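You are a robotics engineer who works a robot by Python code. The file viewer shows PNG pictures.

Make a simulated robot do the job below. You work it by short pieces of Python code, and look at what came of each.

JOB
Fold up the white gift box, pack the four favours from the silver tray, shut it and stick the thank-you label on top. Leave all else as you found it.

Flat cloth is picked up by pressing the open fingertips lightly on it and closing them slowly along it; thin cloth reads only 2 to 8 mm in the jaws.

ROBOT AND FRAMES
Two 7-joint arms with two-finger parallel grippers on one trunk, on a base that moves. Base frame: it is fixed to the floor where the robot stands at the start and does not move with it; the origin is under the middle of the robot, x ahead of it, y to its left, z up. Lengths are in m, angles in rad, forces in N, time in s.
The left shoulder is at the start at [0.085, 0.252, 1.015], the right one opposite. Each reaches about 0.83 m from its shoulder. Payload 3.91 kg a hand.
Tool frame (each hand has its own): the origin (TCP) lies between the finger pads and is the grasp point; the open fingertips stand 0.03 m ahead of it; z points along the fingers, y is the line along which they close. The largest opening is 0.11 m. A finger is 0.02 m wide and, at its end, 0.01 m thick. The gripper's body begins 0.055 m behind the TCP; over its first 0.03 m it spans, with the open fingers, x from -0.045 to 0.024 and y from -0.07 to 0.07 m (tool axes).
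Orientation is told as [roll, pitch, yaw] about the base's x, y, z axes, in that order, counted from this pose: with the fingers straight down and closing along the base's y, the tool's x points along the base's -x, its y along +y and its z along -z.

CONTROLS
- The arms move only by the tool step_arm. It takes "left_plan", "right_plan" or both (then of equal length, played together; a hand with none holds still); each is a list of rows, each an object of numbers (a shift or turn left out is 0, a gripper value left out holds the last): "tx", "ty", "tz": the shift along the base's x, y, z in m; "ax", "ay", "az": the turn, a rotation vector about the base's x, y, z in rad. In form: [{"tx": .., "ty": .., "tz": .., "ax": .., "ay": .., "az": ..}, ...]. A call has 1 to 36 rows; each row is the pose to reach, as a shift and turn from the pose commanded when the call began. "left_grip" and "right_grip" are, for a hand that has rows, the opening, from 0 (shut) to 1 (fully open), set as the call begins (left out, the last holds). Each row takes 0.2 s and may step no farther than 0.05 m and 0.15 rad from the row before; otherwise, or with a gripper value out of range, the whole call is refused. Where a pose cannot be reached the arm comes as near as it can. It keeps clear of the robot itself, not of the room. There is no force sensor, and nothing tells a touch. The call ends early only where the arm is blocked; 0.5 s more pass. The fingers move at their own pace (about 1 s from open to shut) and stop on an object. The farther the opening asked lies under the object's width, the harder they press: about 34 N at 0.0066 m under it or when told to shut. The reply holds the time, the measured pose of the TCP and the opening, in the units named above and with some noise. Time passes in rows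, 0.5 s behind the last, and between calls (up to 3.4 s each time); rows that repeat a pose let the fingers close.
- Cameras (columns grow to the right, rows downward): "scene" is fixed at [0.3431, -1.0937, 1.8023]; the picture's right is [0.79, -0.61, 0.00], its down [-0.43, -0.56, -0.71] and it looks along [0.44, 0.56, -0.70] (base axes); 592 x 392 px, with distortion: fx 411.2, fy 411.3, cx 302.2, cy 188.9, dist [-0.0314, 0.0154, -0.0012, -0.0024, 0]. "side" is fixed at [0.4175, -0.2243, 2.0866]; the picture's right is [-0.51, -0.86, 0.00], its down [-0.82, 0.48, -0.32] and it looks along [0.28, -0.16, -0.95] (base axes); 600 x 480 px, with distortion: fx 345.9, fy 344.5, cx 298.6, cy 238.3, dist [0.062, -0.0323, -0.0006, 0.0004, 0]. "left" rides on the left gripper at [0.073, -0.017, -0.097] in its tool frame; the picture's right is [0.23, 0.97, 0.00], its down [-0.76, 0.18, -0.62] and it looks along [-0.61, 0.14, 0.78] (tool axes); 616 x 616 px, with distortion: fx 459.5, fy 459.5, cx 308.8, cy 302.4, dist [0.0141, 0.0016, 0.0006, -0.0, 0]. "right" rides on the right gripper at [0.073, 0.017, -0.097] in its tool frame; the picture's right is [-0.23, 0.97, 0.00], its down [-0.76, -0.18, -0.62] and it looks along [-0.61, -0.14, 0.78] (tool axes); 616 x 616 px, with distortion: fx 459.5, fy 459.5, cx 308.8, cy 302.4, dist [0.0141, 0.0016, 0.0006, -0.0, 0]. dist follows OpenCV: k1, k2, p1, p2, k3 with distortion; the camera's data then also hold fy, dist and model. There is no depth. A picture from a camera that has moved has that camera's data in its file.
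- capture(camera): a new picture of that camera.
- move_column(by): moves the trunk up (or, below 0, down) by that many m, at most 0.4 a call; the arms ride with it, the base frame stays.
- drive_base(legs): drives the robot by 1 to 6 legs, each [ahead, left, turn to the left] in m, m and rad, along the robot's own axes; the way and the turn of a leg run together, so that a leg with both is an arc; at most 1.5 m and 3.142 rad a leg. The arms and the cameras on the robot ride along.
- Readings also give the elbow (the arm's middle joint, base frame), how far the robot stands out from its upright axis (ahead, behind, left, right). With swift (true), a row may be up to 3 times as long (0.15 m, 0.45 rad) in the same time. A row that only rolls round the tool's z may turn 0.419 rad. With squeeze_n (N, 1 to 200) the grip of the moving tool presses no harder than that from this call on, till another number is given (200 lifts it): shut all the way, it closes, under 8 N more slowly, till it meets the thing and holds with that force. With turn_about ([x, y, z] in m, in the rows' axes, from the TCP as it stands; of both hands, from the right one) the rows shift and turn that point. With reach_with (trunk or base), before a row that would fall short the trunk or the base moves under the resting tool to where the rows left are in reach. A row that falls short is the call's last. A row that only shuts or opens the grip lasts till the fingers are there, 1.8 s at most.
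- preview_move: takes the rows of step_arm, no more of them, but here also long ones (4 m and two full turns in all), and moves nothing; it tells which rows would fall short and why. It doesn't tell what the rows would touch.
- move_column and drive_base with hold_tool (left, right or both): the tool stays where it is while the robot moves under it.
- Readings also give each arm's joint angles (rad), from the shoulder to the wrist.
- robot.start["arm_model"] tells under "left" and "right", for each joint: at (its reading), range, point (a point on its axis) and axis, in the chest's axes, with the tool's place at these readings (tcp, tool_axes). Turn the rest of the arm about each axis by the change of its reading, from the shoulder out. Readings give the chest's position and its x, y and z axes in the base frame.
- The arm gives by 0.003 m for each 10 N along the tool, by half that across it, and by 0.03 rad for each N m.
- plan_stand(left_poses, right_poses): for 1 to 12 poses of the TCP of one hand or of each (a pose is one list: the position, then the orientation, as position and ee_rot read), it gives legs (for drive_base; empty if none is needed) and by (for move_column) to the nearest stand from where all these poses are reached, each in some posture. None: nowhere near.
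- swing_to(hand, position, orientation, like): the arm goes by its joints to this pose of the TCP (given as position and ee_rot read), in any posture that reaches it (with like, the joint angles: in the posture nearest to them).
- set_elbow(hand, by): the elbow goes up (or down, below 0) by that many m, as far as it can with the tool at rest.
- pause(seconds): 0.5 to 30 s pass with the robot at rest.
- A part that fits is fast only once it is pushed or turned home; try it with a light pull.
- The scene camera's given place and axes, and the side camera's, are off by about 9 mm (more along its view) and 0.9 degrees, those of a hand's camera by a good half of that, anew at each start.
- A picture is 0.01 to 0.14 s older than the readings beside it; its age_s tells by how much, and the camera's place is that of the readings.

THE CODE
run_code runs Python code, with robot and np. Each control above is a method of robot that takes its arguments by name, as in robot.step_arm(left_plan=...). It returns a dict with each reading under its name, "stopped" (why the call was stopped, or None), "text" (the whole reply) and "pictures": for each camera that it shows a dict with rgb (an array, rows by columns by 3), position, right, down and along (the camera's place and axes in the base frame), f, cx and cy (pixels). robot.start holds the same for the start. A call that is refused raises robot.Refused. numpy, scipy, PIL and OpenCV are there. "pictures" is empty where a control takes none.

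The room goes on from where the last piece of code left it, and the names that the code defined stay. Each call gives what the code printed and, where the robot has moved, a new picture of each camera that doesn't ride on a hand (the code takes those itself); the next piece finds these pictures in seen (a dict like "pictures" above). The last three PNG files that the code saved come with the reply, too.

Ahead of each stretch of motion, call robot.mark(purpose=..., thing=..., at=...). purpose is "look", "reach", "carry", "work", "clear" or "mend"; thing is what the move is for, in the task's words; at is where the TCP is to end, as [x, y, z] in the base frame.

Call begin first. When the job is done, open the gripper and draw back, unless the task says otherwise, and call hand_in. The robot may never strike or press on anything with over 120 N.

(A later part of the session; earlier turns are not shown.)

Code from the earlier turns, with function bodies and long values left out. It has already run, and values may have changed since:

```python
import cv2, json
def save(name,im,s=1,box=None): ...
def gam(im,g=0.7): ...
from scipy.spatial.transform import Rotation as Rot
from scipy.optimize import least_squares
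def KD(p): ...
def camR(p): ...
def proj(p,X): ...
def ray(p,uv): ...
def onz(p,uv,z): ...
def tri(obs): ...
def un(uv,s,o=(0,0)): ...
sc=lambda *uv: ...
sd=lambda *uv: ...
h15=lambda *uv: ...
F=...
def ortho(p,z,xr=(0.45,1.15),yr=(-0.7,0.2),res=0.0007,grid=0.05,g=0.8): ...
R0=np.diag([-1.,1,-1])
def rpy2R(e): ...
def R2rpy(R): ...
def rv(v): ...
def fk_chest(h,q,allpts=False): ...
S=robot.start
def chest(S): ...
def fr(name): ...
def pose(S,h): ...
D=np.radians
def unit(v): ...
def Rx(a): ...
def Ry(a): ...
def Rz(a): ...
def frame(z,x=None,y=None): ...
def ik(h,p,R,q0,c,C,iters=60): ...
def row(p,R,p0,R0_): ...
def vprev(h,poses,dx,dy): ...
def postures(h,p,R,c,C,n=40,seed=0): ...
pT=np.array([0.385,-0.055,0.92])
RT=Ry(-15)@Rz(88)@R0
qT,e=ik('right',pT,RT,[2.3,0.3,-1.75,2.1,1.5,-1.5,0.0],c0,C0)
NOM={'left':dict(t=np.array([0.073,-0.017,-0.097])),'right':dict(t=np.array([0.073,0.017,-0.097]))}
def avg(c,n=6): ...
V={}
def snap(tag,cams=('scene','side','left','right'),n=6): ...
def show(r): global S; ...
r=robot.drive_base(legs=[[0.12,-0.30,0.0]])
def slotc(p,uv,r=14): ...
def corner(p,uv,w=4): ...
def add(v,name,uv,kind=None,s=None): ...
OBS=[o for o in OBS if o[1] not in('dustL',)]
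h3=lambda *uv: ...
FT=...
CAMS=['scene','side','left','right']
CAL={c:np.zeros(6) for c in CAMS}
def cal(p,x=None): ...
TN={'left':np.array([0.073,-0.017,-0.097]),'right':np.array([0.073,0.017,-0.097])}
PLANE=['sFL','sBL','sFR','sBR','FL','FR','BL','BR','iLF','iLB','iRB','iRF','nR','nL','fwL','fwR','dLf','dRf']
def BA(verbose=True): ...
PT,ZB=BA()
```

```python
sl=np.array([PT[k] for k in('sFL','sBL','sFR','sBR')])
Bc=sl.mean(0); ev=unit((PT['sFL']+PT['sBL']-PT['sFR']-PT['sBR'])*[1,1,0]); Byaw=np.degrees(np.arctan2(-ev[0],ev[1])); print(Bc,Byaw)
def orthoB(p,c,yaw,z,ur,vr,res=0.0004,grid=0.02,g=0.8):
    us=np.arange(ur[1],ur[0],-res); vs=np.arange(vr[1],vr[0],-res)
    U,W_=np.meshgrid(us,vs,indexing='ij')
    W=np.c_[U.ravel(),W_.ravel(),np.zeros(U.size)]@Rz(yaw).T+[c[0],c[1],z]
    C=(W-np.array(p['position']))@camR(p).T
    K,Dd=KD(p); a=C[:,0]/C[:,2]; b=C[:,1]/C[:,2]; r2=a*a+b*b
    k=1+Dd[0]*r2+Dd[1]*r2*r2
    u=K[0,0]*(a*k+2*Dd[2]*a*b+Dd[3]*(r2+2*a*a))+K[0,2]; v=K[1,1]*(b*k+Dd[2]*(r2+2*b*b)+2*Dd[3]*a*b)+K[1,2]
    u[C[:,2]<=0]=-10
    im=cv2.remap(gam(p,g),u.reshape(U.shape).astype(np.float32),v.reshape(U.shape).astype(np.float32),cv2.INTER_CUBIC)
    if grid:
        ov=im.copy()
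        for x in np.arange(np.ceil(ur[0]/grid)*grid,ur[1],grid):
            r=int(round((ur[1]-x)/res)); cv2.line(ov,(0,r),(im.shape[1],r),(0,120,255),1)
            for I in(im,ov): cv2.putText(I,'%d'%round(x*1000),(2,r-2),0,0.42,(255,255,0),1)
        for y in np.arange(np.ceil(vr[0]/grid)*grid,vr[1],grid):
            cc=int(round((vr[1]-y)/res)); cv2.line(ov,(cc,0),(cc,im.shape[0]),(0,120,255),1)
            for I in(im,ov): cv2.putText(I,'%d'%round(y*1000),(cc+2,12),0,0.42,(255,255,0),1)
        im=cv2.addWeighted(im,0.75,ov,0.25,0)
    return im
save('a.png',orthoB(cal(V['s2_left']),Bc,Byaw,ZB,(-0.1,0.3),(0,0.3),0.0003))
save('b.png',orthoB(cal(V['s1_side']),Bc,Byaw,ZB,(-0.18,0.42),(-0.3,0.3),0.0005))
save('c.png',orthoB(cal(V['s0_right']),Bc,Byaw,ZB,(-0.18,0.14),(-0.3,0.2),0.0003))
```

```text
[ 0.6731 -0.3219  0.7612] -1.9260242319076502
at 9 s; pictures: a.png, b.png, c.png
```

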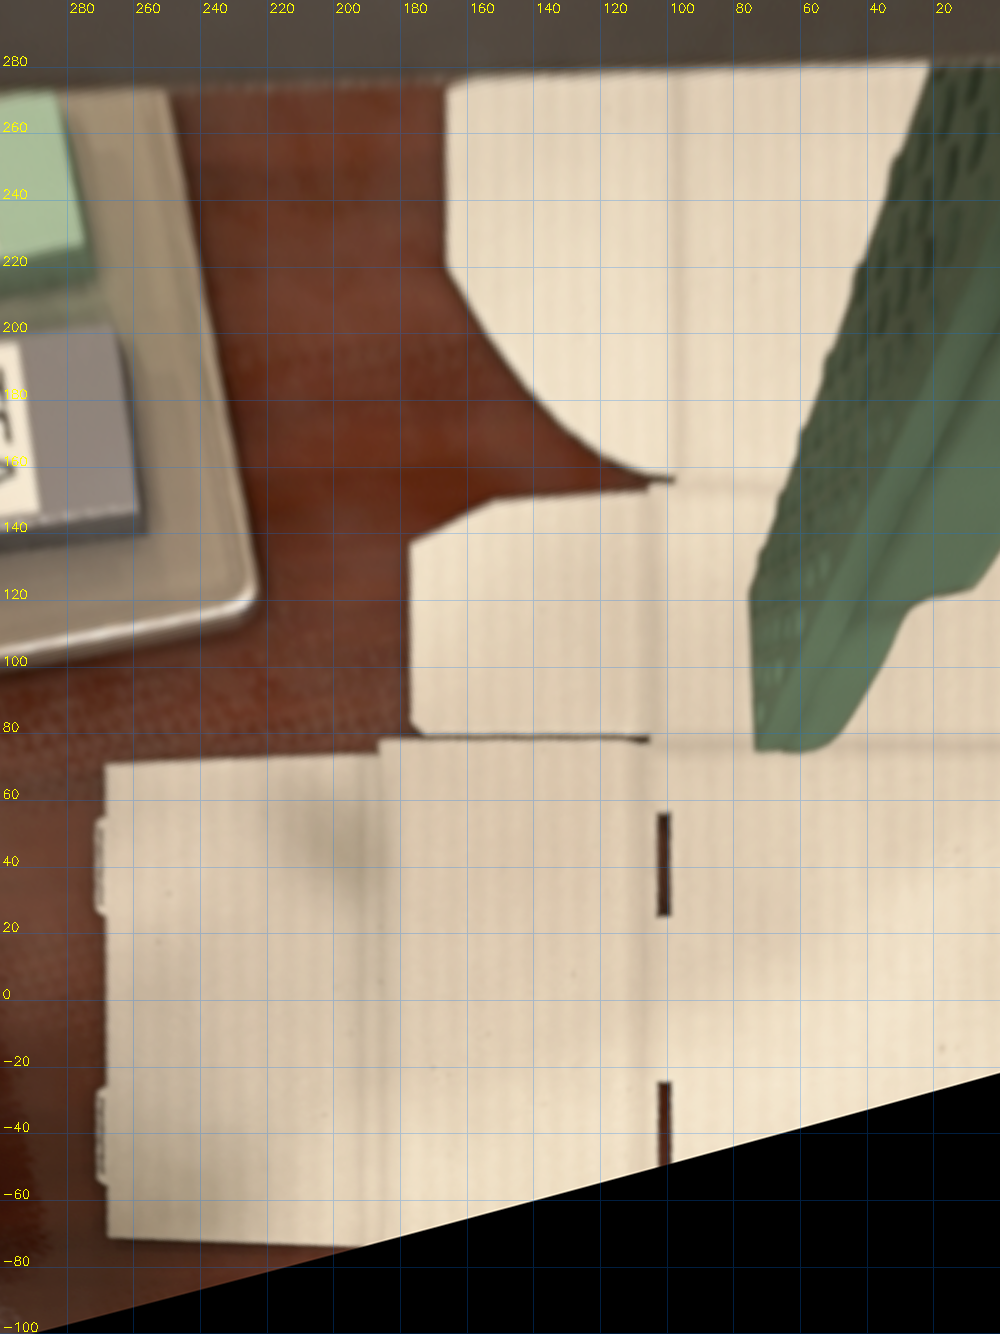

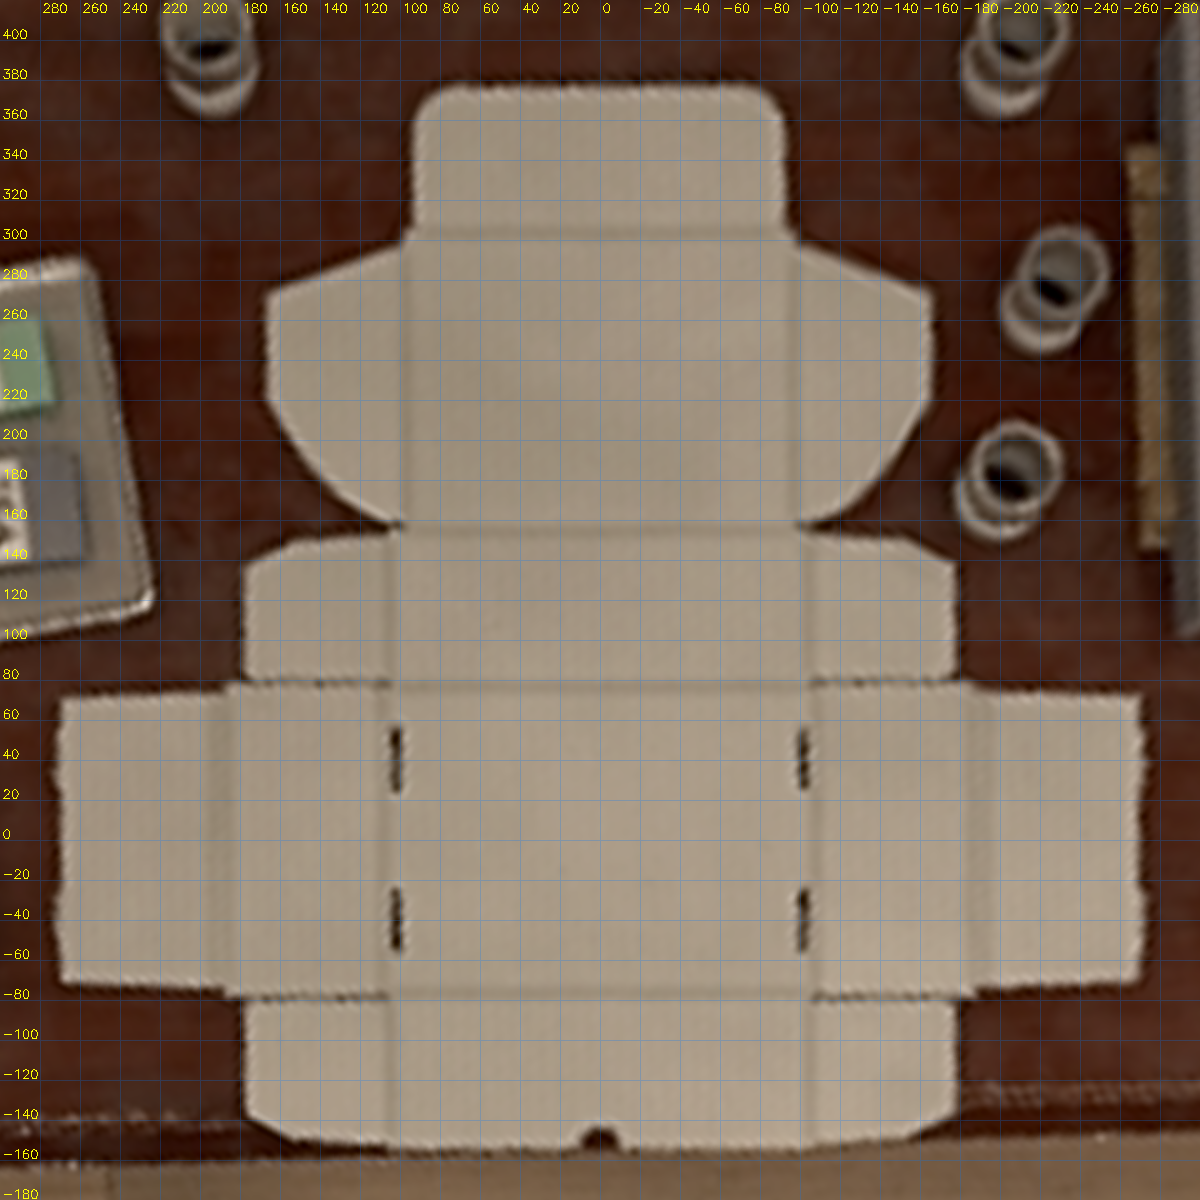

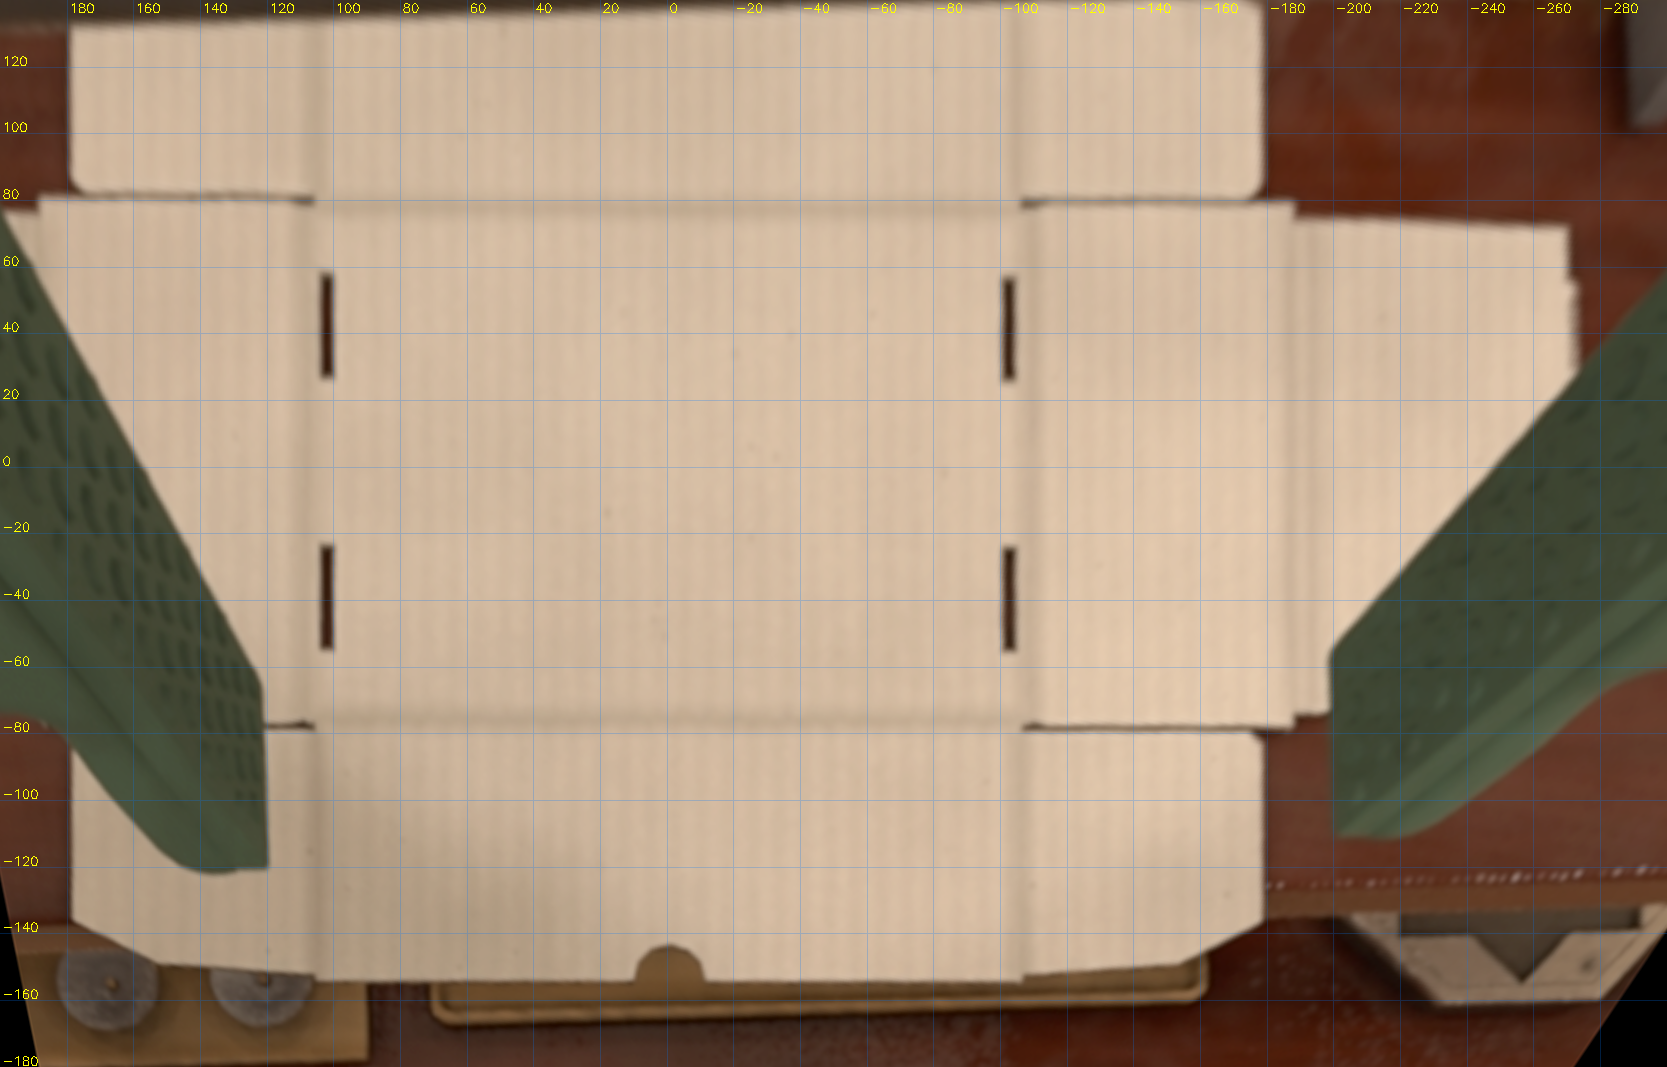

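```python
from scipy.spatial.transform import Slerp
from scipy.ndimage import gaussian_filter1d
CMD={h:pose(S,h) for h in('left','right')}
BOX=dict(c=np.array([Bc[0],Bc[1],ZB]),yaw=Byaw)
def bp(u,v,w): return BOX['c']+Rz(BOX['yaw'])@np.array([u,v,w])*0.001
def bR(R): return Rz(BOX['yaw'])@R
def tob(X): return (np.array(X)-BOX['c'])@Rz(BOX['yaw'])*1000
def at(X,R,loc): return (np.array(X)-R@np.array(loc),R)
TZ=0.0295
def ang(A,B): return np.linalg.norm(Rot.from_matrix(A@B.T).as_rotvec())
def dense(start,wps,v,w,smooth=0):
    ps=[start]+[tuple(x[:2]) for x in wps]; T=[0]
    for a,b,x in zip(ps[:-1],ps[1:],wps):
        k=x[2] if len(x)>2 else v
        T.append(T[-1]+max(np.linalg.norm(b[0]-a[0])/k,ang(a[1],b[1])/w,1e-4))
    T=np.array(T); tt=np.linspace(0,T[-1],max(int(T[-1]*20),40))
    Pp=np.array([np.interp(tt,T,[p[0][i] for p in ps]) for i in range(3)]).T
    Q=Slerp(T,Rot.from_matrix([p[1] for p in ps]))(np.clip(tt,0,T[-1])).as_quat()
    for i in range(1,len(Q)):
        if Q[i]@Q[i-1]<0: Q[i]*=-1
    if smooth:
        sg=smooth/(tt[1]-tt[0]); n=min(int(4*sg)+1,len(tt)-1)
        def sm(A):
            B=np.r_[2*A[0]-A[n:0:-1],A,2*A[-1]-A[-2:-n-2:-1]]
            return gaussian_filter1d(B,sg,axis=0)[n:n+len(A)]
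        Pp=sm(Pp); Q=sm(Q)
    return T[-1],Pp,Rot.from_quat(Q)
def plan(v=0.035,w=0.12,smooth=0.5,hold=0,ease=0.3,start=None,**paths):
    start=start or CMD
    ds={h:dense(start[h],x,v,w,smooth) for h,x in paths.items() if x}
    n=max(1,int(np.ceil(max(d[0] for d in ds.values())*(1+0.1*(ease>0)))))
    s=np.arange(1,n+1)/n; s=s-ease*np.sin(2*np.pi*s)/(2*np.pi)
    out={}
    for h,(T,Pp,Q) in ds.items():
        g=np.linspace(0,1,len(Pp)); s=np.clip(s,0,1)
        pp=np.array([np.interp(s,g,Pp[:,i]) for i in range(3)]).T; RR=Slerp(g,Q)(s).as_matrix()
        out[h]=list(zip(pp,RR))+[(pp[-1],RR[-1])]*hold
    return out
def rows_of(pl,start=None):
    start=start or CMD
    return {h+'_plan':[row(p,R,*start[h]) for p,R in x] for h,x in pl.items()}
def prev(*pls):
    hs={h for pl in pls for h in pl}; allp={h:[] for h in hs}; cur=dict(CMD)
    for pl in pls:
        n=len(next(iter(pl.values())))
        for h in hs:
            allp[h]+=pl.get(h,[cur[h]]*n); cur[h]=allp[h][-1]
    n=len(next(iter(allp.values()))); idx=np.unique(np.linspace(n-1,0,min(n,36)).round().astype(int))
    t=fr(lambda: robot.preview_move(**rows_of({h:[x[i] for i in idx] for h,x in allp.items()}))['text'])
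    print('rows',[len(next(iter(pl.values()))) for pl in pls],'->',t)
def endof(*pls):
    cur=dict(CMD)
    for pl in pls:
        for h in pl: cur[h]=pl[h][-1]
    return cur
def dev():
    for h in('left','right'):
        p,R=pose(S,h); print(' ',h,'box',tob(p).round(1),'dev mm',((p-CMD[h][0])*1000).round(1),'rot',Rot.from_matrix(R@CMD[h][1].T).as_rotvec().round(3),'w',S[h+'_gripper_width'],'q',np.array(S[h+'_joint angles']).round(2),'el',np.array(S[h+'_elbow']).round(2))
def run(pl,lw=None,rw=None,**kw):
    global S
    n=len(next(iter(pl.values()))); k=int(np.ceil(n/36)); m=int(np.ceil(n/k))
    for i in range(0,n,m):
        part={h:x[i:i+m] for h,x in pl.items()}; a=rows_of(part)
        if lw is not None: a['left_grip']=float(min(1,lw/0.11))
        if rw is not None: a['right_grip']=float(min(1,rw/0.11))
        r=robot.step_arm(**a,**kw); S=r
        for h in part: CMD[h]=part[h][-1]
        extra=[l for l in r['text'].split('\n') if not any(l.startswith(s) for s in('t:','left_','right_','trunk','robot x','stands','chest'))]
        if extra: print('EXTRA',extra)
        if r['stopped']:
            print('STOPPED',r['stopped']); dev()
            for h in part: CMD[h]=pose(S,h)
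            raise RuntimeError('stopped')
    print('t',S['t'],'chest',np.array(S['chest position'])); dev()
    return r
def mark(purpose,thing,pl,h): robot.mark(purpose=purpose,thing=thing,at=[float(x) for x in pl[h][-1][0]])
RL1=bR(Rx(-25)@Rz(90)@R0)
def Lhold(w): return at(bp(36,62,w),RL1,[-0.0095,0,TZ])
WR=0.05
def Rfront(th,phi,d=15,clear=0,v=-48):
    R=bR(Ry(-phi)@Rz(90)@R0); t=D(th); zt=np.array([np.sin(D(phi)),-np.cos(D(phi))])
    dr=np.array([-np.cos(t),np.sin(t)]); nrm=np.array([-np.sin(t),-np.cos(t)]); H=np.array([-76.5,0])
    tip=H+77.5*dr+2.2*nrm+d*zt if th<90-phi else H+(77.5-d)*dr+2.2*nrm
    tip=tip+clear*np.array([zt[1],-zt[0]])
    return at(bp(tip[0],v,tip[1]),R,[0,WR/2,TZ])
pl1=plan(left=[(Lhold(40)[0],RL1),(*Lhold(6),0.02),(*Lhold(-0.5),0.005)],right=[Rfront(0,40,-25,6),(*Rfront(0,40,15,6),0.012)],w=0.11)
arc=[Rfront(th,40-40*np.clip((th-40)/70,0,1)) for th in np.arange(0,121,5)]
pl2=plan(right=arc,v=0.012,start=endof(pl1))
prev(pl1,pl2)
print(tob(pl1['right'][-1][0]),tob(pl2['right'][-1][0]))
```

```text
rows [20, 16] -> every row is in reach
[-148.7656  -48.       21.1206] [-22.1553 -48.      84.7266]
at 9 s; pictures: scene, side
```

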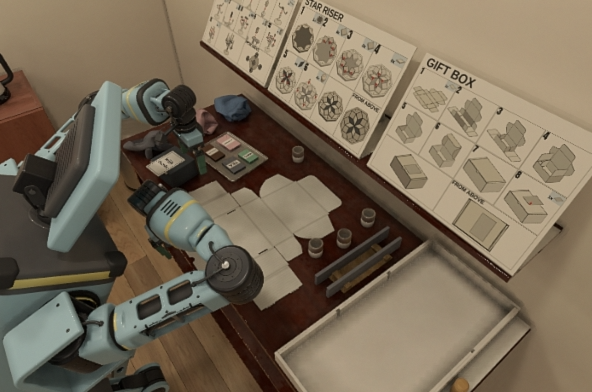

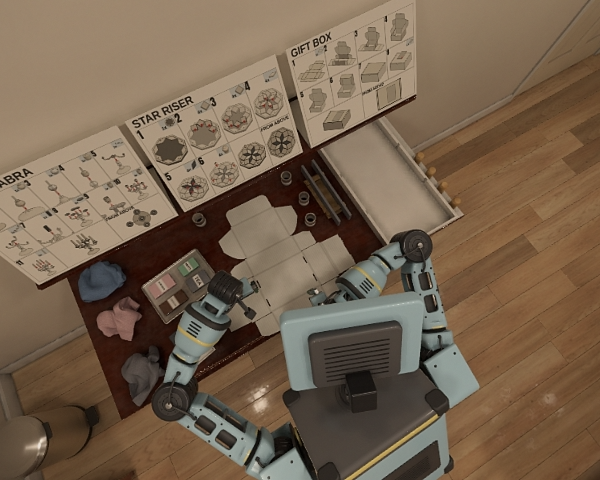

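```python
mark('reach','front wall of the gift box',pl1,'right')
run(pl1,lw=0.05,rw=WR)
snap('s3')
def pair(tag,s=1.25,g=0.8,name='a.png'):
    save(name,np.concatenate([gam(V[tag+'_left'],g),gam(V[tag+'_right'],g)],1),s)
pair('s3')
```

```text
EXTRA ["left joints allow a turn about the tool's z of: [2.269, -4.189]", "right joints allow a turn about the tool's z of: [2.793, -2.793]"]
t 13.2 chest [ 0.1895 -0.3029  1.0282]
  left box [36.2 67.2 31.9] dev mm [0.2 1.3 1.7] rot [ 0.001 -0.002 -0.   ] w 0.0501 q [ 2.06  0.44 -1.53  1.42 -1.41  1.19 -0.68] el [0.52 0.06 0.98]
  right box [-150.2  -47.8   21.2] dev mm [-1.4  0.2  0.1] rot [-0.002  0.004 -0.006] w 0.0503 q [ 2.29  0.26 -2.    2.4   0.79 -1.66  0.7 ] el [ 0.53 -0.62  1.04]
at 13 s; pictures: scene, side, a.png
```

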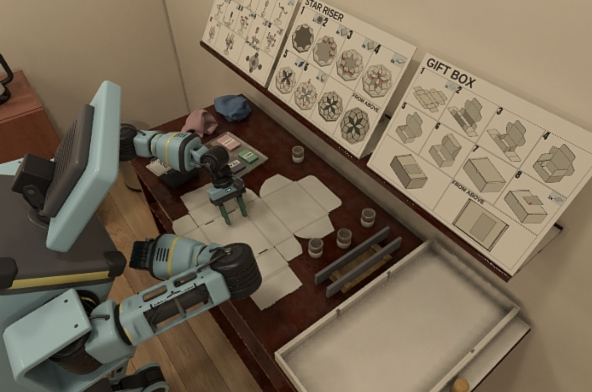

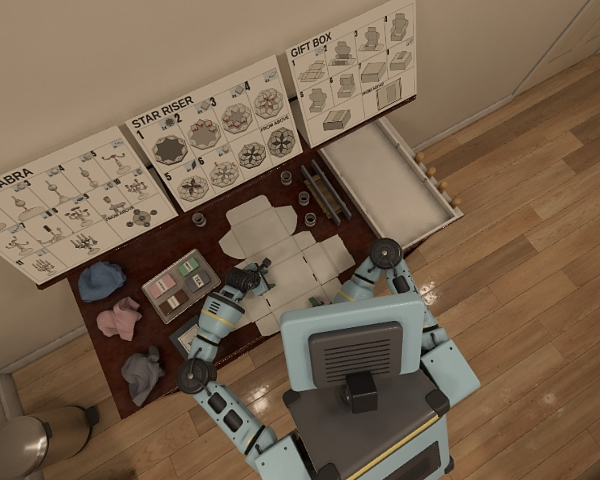

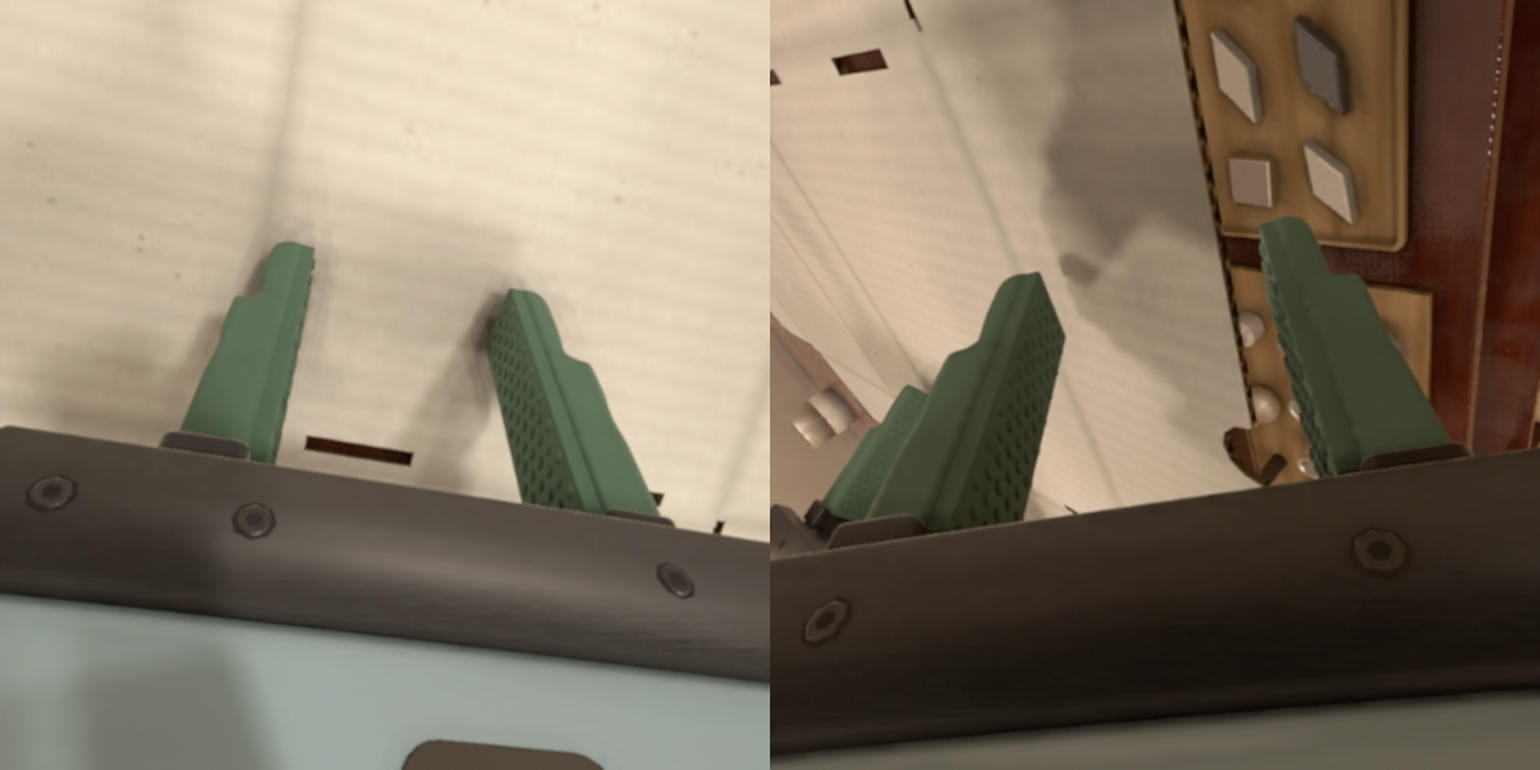

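```python
h125=lambda *uv: un(uv,1.25)
OBS.append(('s3_left','sBL',slotc(V['s3_left'],h125(358,451),60),1.0))
OBS.append(('s3_right','sFR',slotc(V['s3_right'],h125(90,61),40),1.0))
add('s3_right','nR',h125(1252-770,428),s=2)
PT,ZB2=BA()
save('a.png',gam(V['s3_left']),4,(160,150,520,400))
save('b.png',gam(V['s3_right']),4,(280,0,500,400))
```

```text
cost 18.49451701155367 z 0.7627027400499116 0.0012800852333279317 tip [0.0094 0.0286 0.0554]
scene [ 0.0008  0.0043 -0.0051 -0.0085  0.0008  0.0013]
side [ 0.0001  0.0011  0.0025 -0.0027  0.0011  0.0008]
left [-0.0046  0.0008 -0.0073 -0.0005 -0.0026  0.0013]
right [ 0.0008  0.0027  0.0086  0.0005 -0.006  -0.0019]
s0_left [-0.0001  0.     -0.0002 -0.0001 -0.0003  0.    ]
s0_right [ 0.0001 -0.0002  0.0005  0.0005 -0.0004 -0.0003]
s1_right [-0.0003 -0.0001 -0.0002  0.0003 -0.0007 -0.0001]
s2_left [ 0.0002  0.0001  0.0001 -0.0001  0.0004  0.0005]
s2_right [ 0.0004 -0.0001 -0.0004 -0.0003  0.0008 -0.0003]
s3_left [-0.0004  0.0004 -0.0001 -0.0005 -0.0004  0.    ]
s3_right [-0.     -0.0001 -0.0001  0.0002 -0.0001 -0.0002]
BL [ 0.7548 -0.2188  0.7627]
BR [ 0.7471 -0.4309  0.7627]
FL [ 0.5979 -0.2134  0.7627]
FR [ 0.591  -0.4265  0.7627]
dLf [ 0.9508 -0.1648  0.7627]
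dRf [ 0.9402 -0.4975  0.7627]
fwL [ 0.5232 -0.2118  0.7627]
fwR [ 0.5149 -0.4226  0.7627]
iLB [ 0.7525 -0.0562  0.7627]
iLF [ 0.6107 -0.0517  0.7627]
iRB [ 0.7344 -0.5934  0.7628]
iRF [ 0.5927 -0.5896  0.7627]
labBL [0.6756 0.1059 0.8356]
labBR [0.6887 0.0315 0.8346]
labFL [0.562  0.0857 0.8359]
labFR [0.5766 0.0101 0.8341]
nL [ 0.519  -0.3066  0.7627]
nR [ 0.5182 -0.3284  0.7628]
sBL [ 0.7161 -0.2223  0.7627]
sBR [ 0.709  -0.4255  0.7627]
sFL [ 0.6353 -0.2192  0.7627]
sFR [ 0.6286 -0.4227  0.7627]
at 13 s; pictures: a.png, b.png
```

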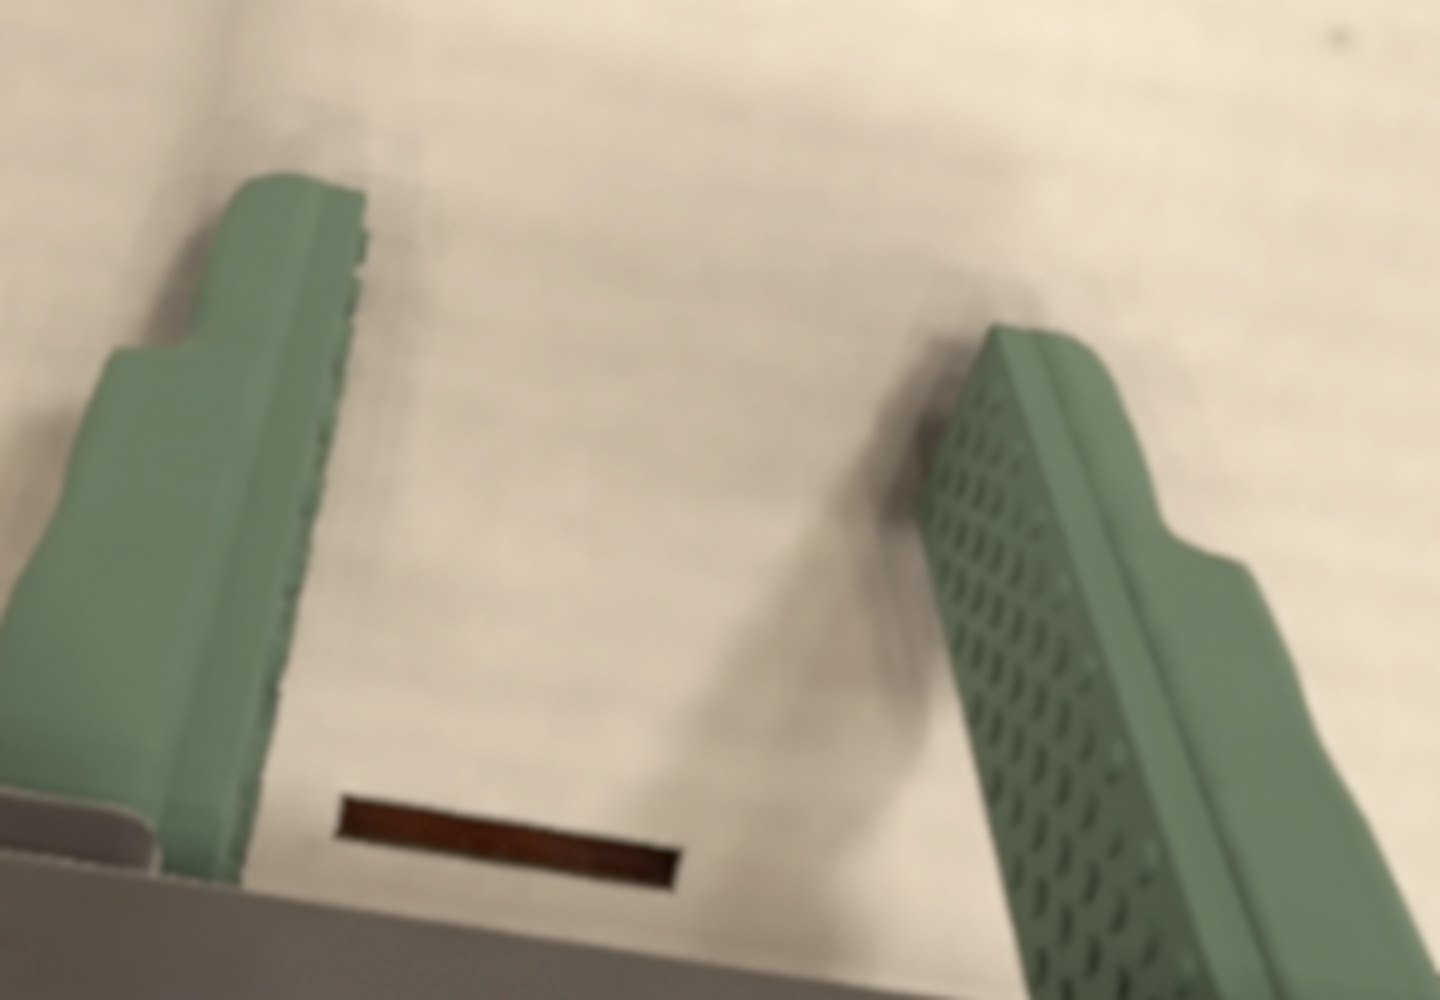

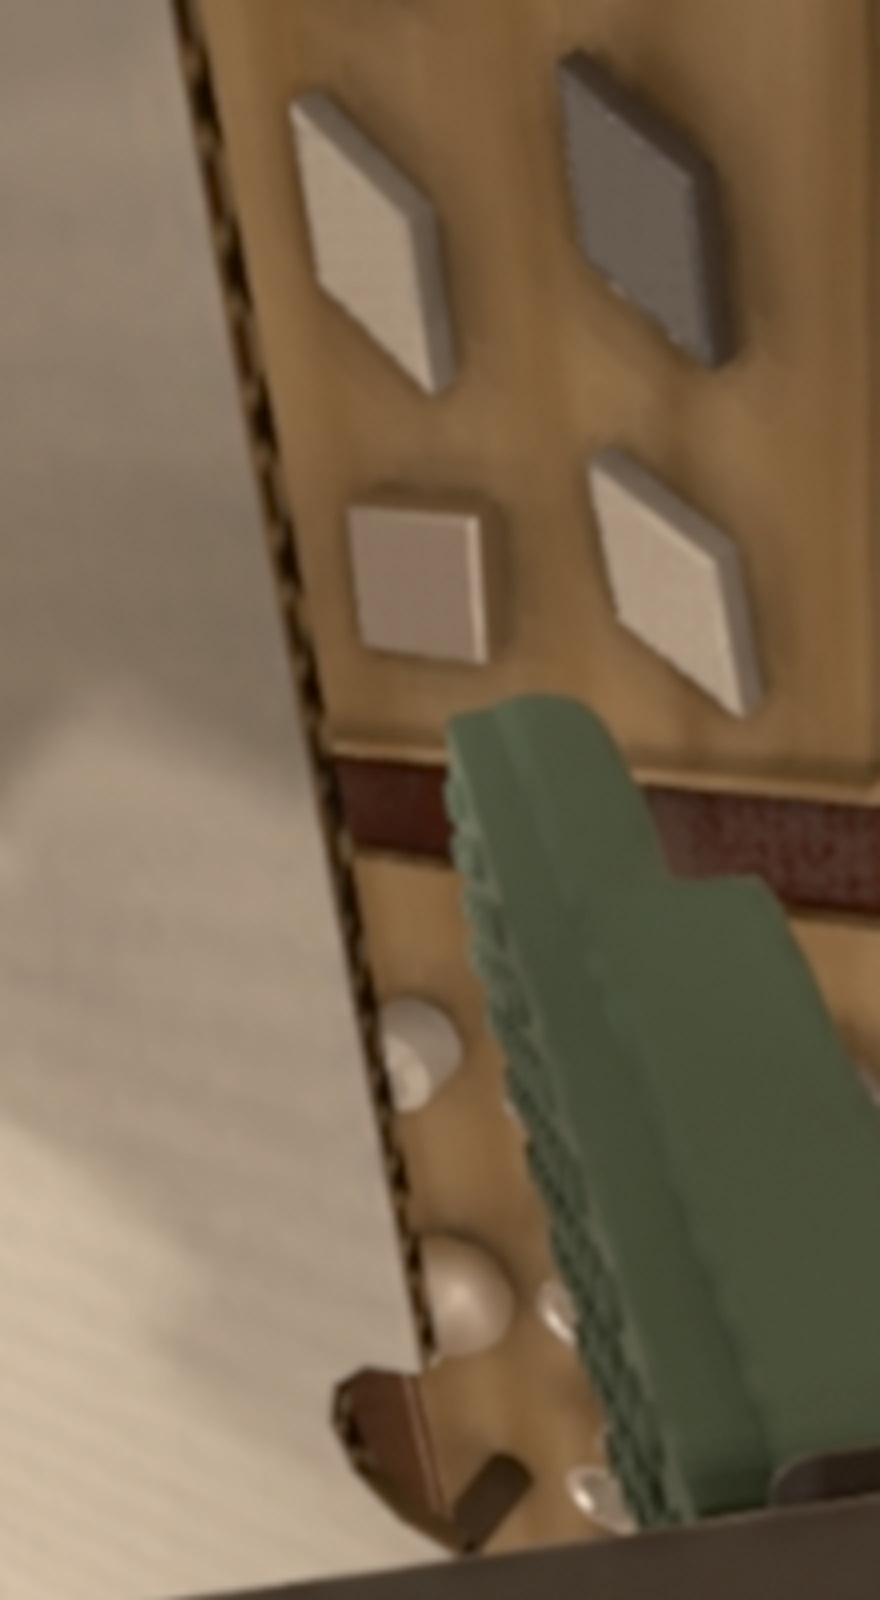

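```python
sl=np.array([PT[k] for k in('sFL','sBL','sFR','sBR')]); BOX['c']=sl.mean(0); BOX['c'][2]=0.7627; print(BOX)
arc=[Rfront(th,40-40*np.clip((th-40)/70,0,1)) for th in np.arange(0,121,5)]
pl2=plan(right=arc,v=0.011)
n=len(pl2['right']); pl2['left']=[(CMD['left'][0]+[0,0,-0.0012],CMD['left'][1])]*n
prev(pl2)
mark('work','fold the front wall of the gift box',pl2,'right')
run(pl2)
snap('s4'); pair('s4')
```

```text
{'c': array([ 0.6723, -0.3224,  0.7627]), 'yaw': np.float64(-1.9260242319076502)}
rows [18] -> every row is in reach
EXTRA ["left joints allow a turn about the tool's z of: [2.269, -4.189]", "right joints allow a turn about the tool's z of: [3.316, -2.618]"]
t 17.2 chest [ 0.1897 -0.3041  1.0262]
  left box [37.8 65.9 31. ] dev mm [ 1.  -0.6  3.5] rot [-0.002 -0.004  0.001] w 0.0496 q [ 2.06  0.43 -1.53  1.41 -1.41  1.19 -0.68] el [0.52 0.06 0.98]
  right box [-24.3 -48.   87.1] dev mm [-2.1  0.1  2.4] rot [ 0.005  0.006 -0.   ] w 0.0508 q [ 2.33  0.39 -1.69  1.65  1.71 -1.49 -0.29] el [ 0.52 -0.65  1.06]
at 17 s; pictures: scene, side, a.png
```

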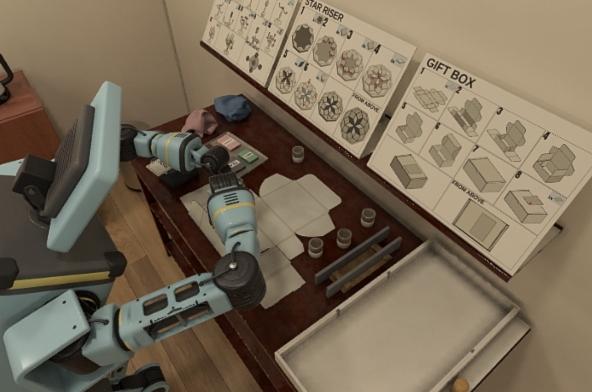

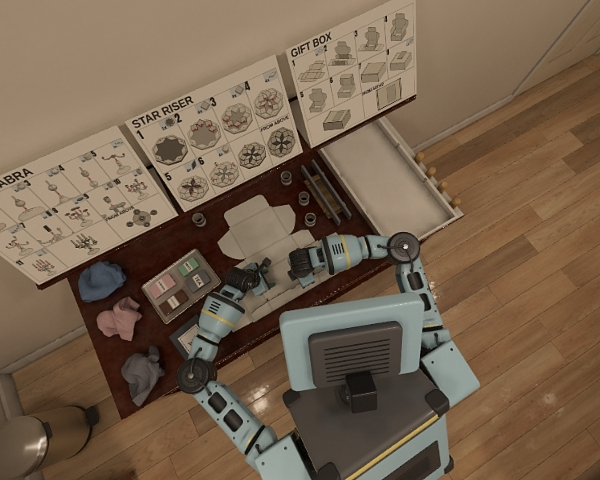

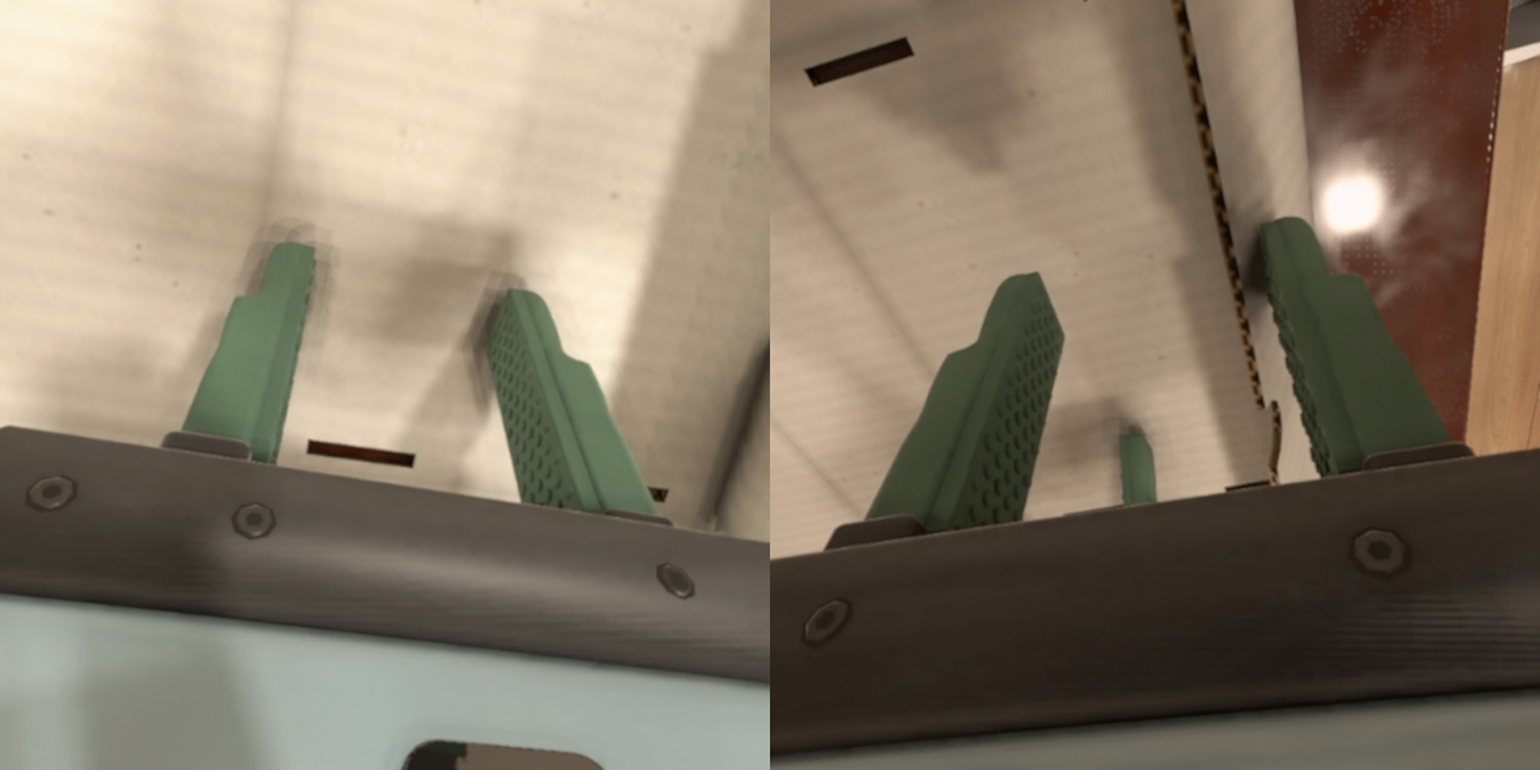

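```python
RR1=bR(Rz(90)@R0)
pl=plan(right=[(bp(-55,-48,89),RR1),(bp(-84,-48,84),RR1)],v=0.016)
mark('work','fold the front wall of the gift box',pl,'right')
run(pl)
snap('s5'); pair('s5')
```

```text
EXTRA ["right joints allow a turn about the tool's z of: [3.142, -2.793]"]
t 18.8 chest [ 0.1904 -0.3035  1.0251]
  left box [37.8 65.9 31. ] dev mm [ 1.  -0.6  3.5] rot [-0.002 -0.004  0.001] w 0.0496 q [ 2.06  0.43 -1.53  1.42 -1.41  1.19 -0.68] el [0.52 0.06 0.98]
  right box [-82.3 -46.5  85.9] dev mm [1.8 1.4 1.9] rot [ 0.002 -0.    -0.001] w 0.0504 q [ 2.36  0.43 -1.7   1.88  1.71 -1.47 -0.1 ] el [ 0.52 -0.67  1.06]
at 19 s; pictures: scene, side, a.png
```

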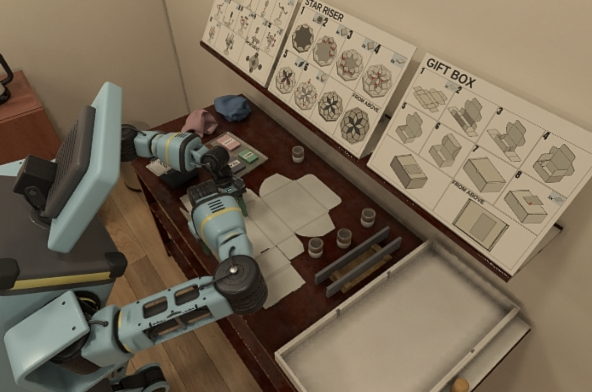

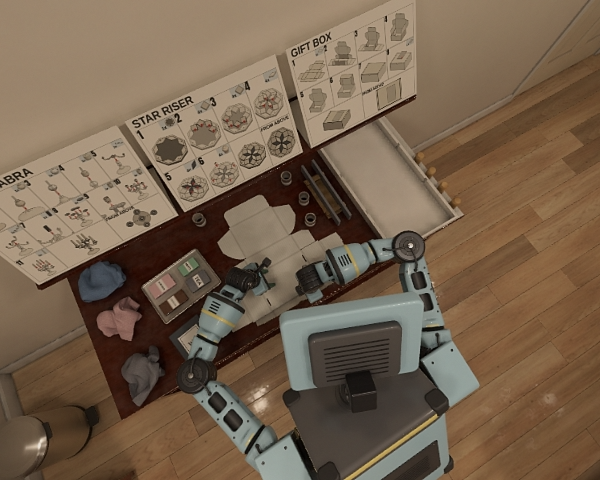

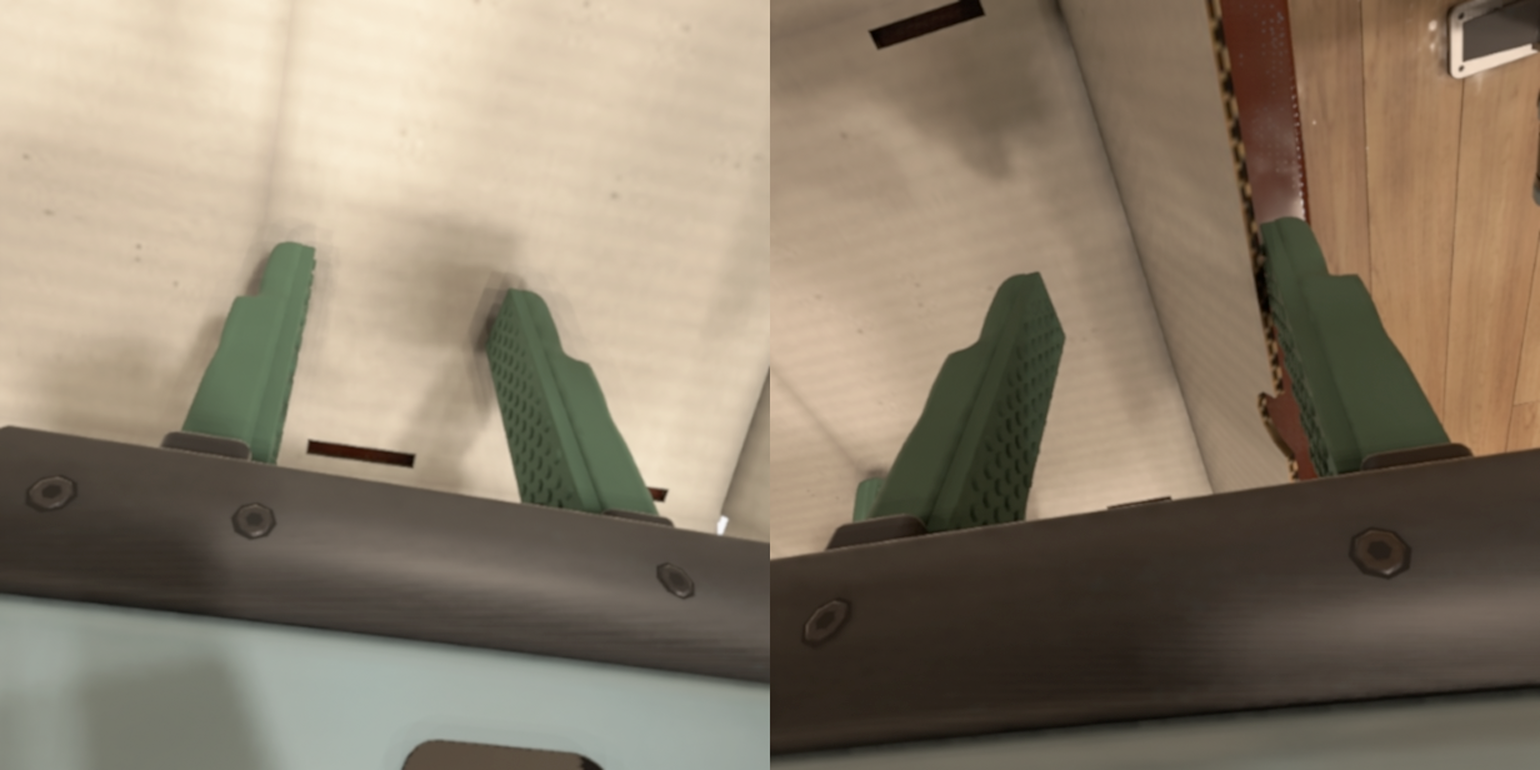

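```python
def rayB(v,uv):
    p=cal(V[v]) if isinstance(v,str) else v
    return tob(p['position']),ray(p,uv)[0]@Rz(BOX['yaw'])
def wallang(v,uv,u0=-76.5,r=77.5,w0=0):
    o,d=rayB(v,uv); a=np.array([o[0]-u0,o[2]-w0]); b=np.array([d[0],d[2]])
    A=b@b; B=2*a@b; Cc=a@a-r*r; t=(-B-np.sqrt(B*B-4*A*Cc))/(2*A); X=o+t*d
    return X.round(1),np.degrees(np.arctan2(X[2]-w0,(X[0]-u0)*np.sign(u0))).round(1)
for uv in [(1213-770,5),(1249-770,200),(1277-770,385)]: print(wallang('s5_right',h125(*uv)))
for uv in [(1177-770,5),(1219-770,200),(1256-770,400)]: print(wallang('s4_right',h125(*uv)))
save('a.png',gam(V['s5_right'],0.6),4,(300,100,520,400))
print(tob(onz(cal(V['s5_right']),slotc(V['s5_right'],h125(928-770,24),70),0.7627)[0]))
```

```text
(array([-103.8, -100.1,   72.5]), np.float64(69.4))
(array([-105.2,  -68.3,   72. ]), np.float64(68.2))
(array([-105.8,  -22. ,   71.8]), np.float64(67.8))
(array([ -40.8, -103.1,   68.8]), np.float64(117.4))
(array([-42.3, -69.8,  69.5]), np.float64(116.2))
(array([-43. , -16.6,  69.9]), np.float64(115.6))
[ -33.9223 -105.0652    0.    ]
at 19 s; pictures: a.png
```

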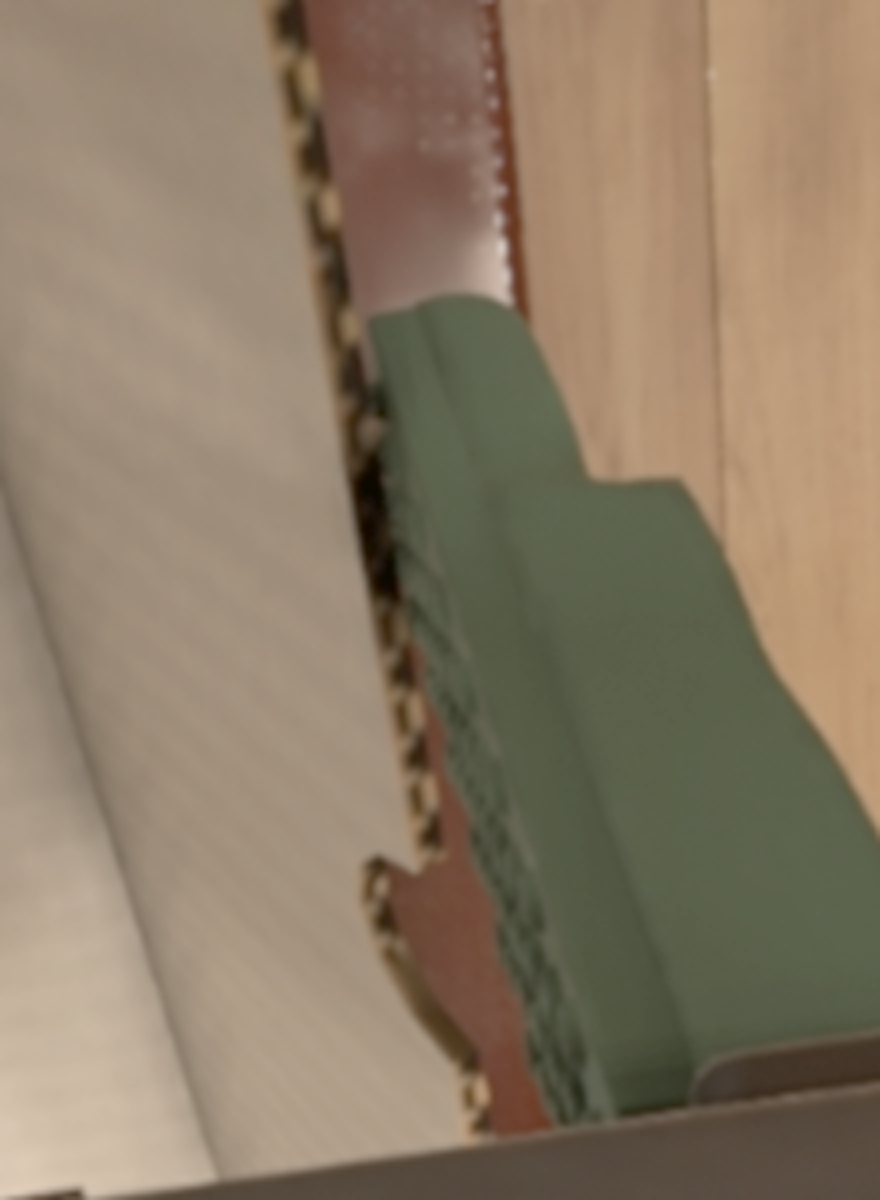

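```python
robot.mark(purpose='work',thing='fold the front wall of the gift box',at=[float(x) for x in CMD['right'][0]])
run({'right':[CMD['right']]},rw=0.11)
snap('s6'); pair('s6')
```

```text
EXTRA ["right joints allow a turn about the tool's z of: [3.142, -2.793]"]
t 19.5 chest [ 0.1904 -0.3035  1.0251]
  left box [37.8 65.9 31. ] dev mm [ 1.  -0.6  3.5] rot [-0.002 -0.004  0.001] w 0.0496 q [ 2.06  0.43 -1.53  1.42 -1.41  1.19 -0.68] el [0.52 0.06 0.98]
  right box [-82.6 -47.2  84.7] dev mm [1.4 0.8 0.7] rot [ 0.002 -0.     0.001] w 0.1101 q [ 2.36  0.43 -1.7   1.88  1.71 -1.47 -0.1 ] el [ 0.52 -0.67  1.06]
at 20 s; pictures: scene, side, a.png
```

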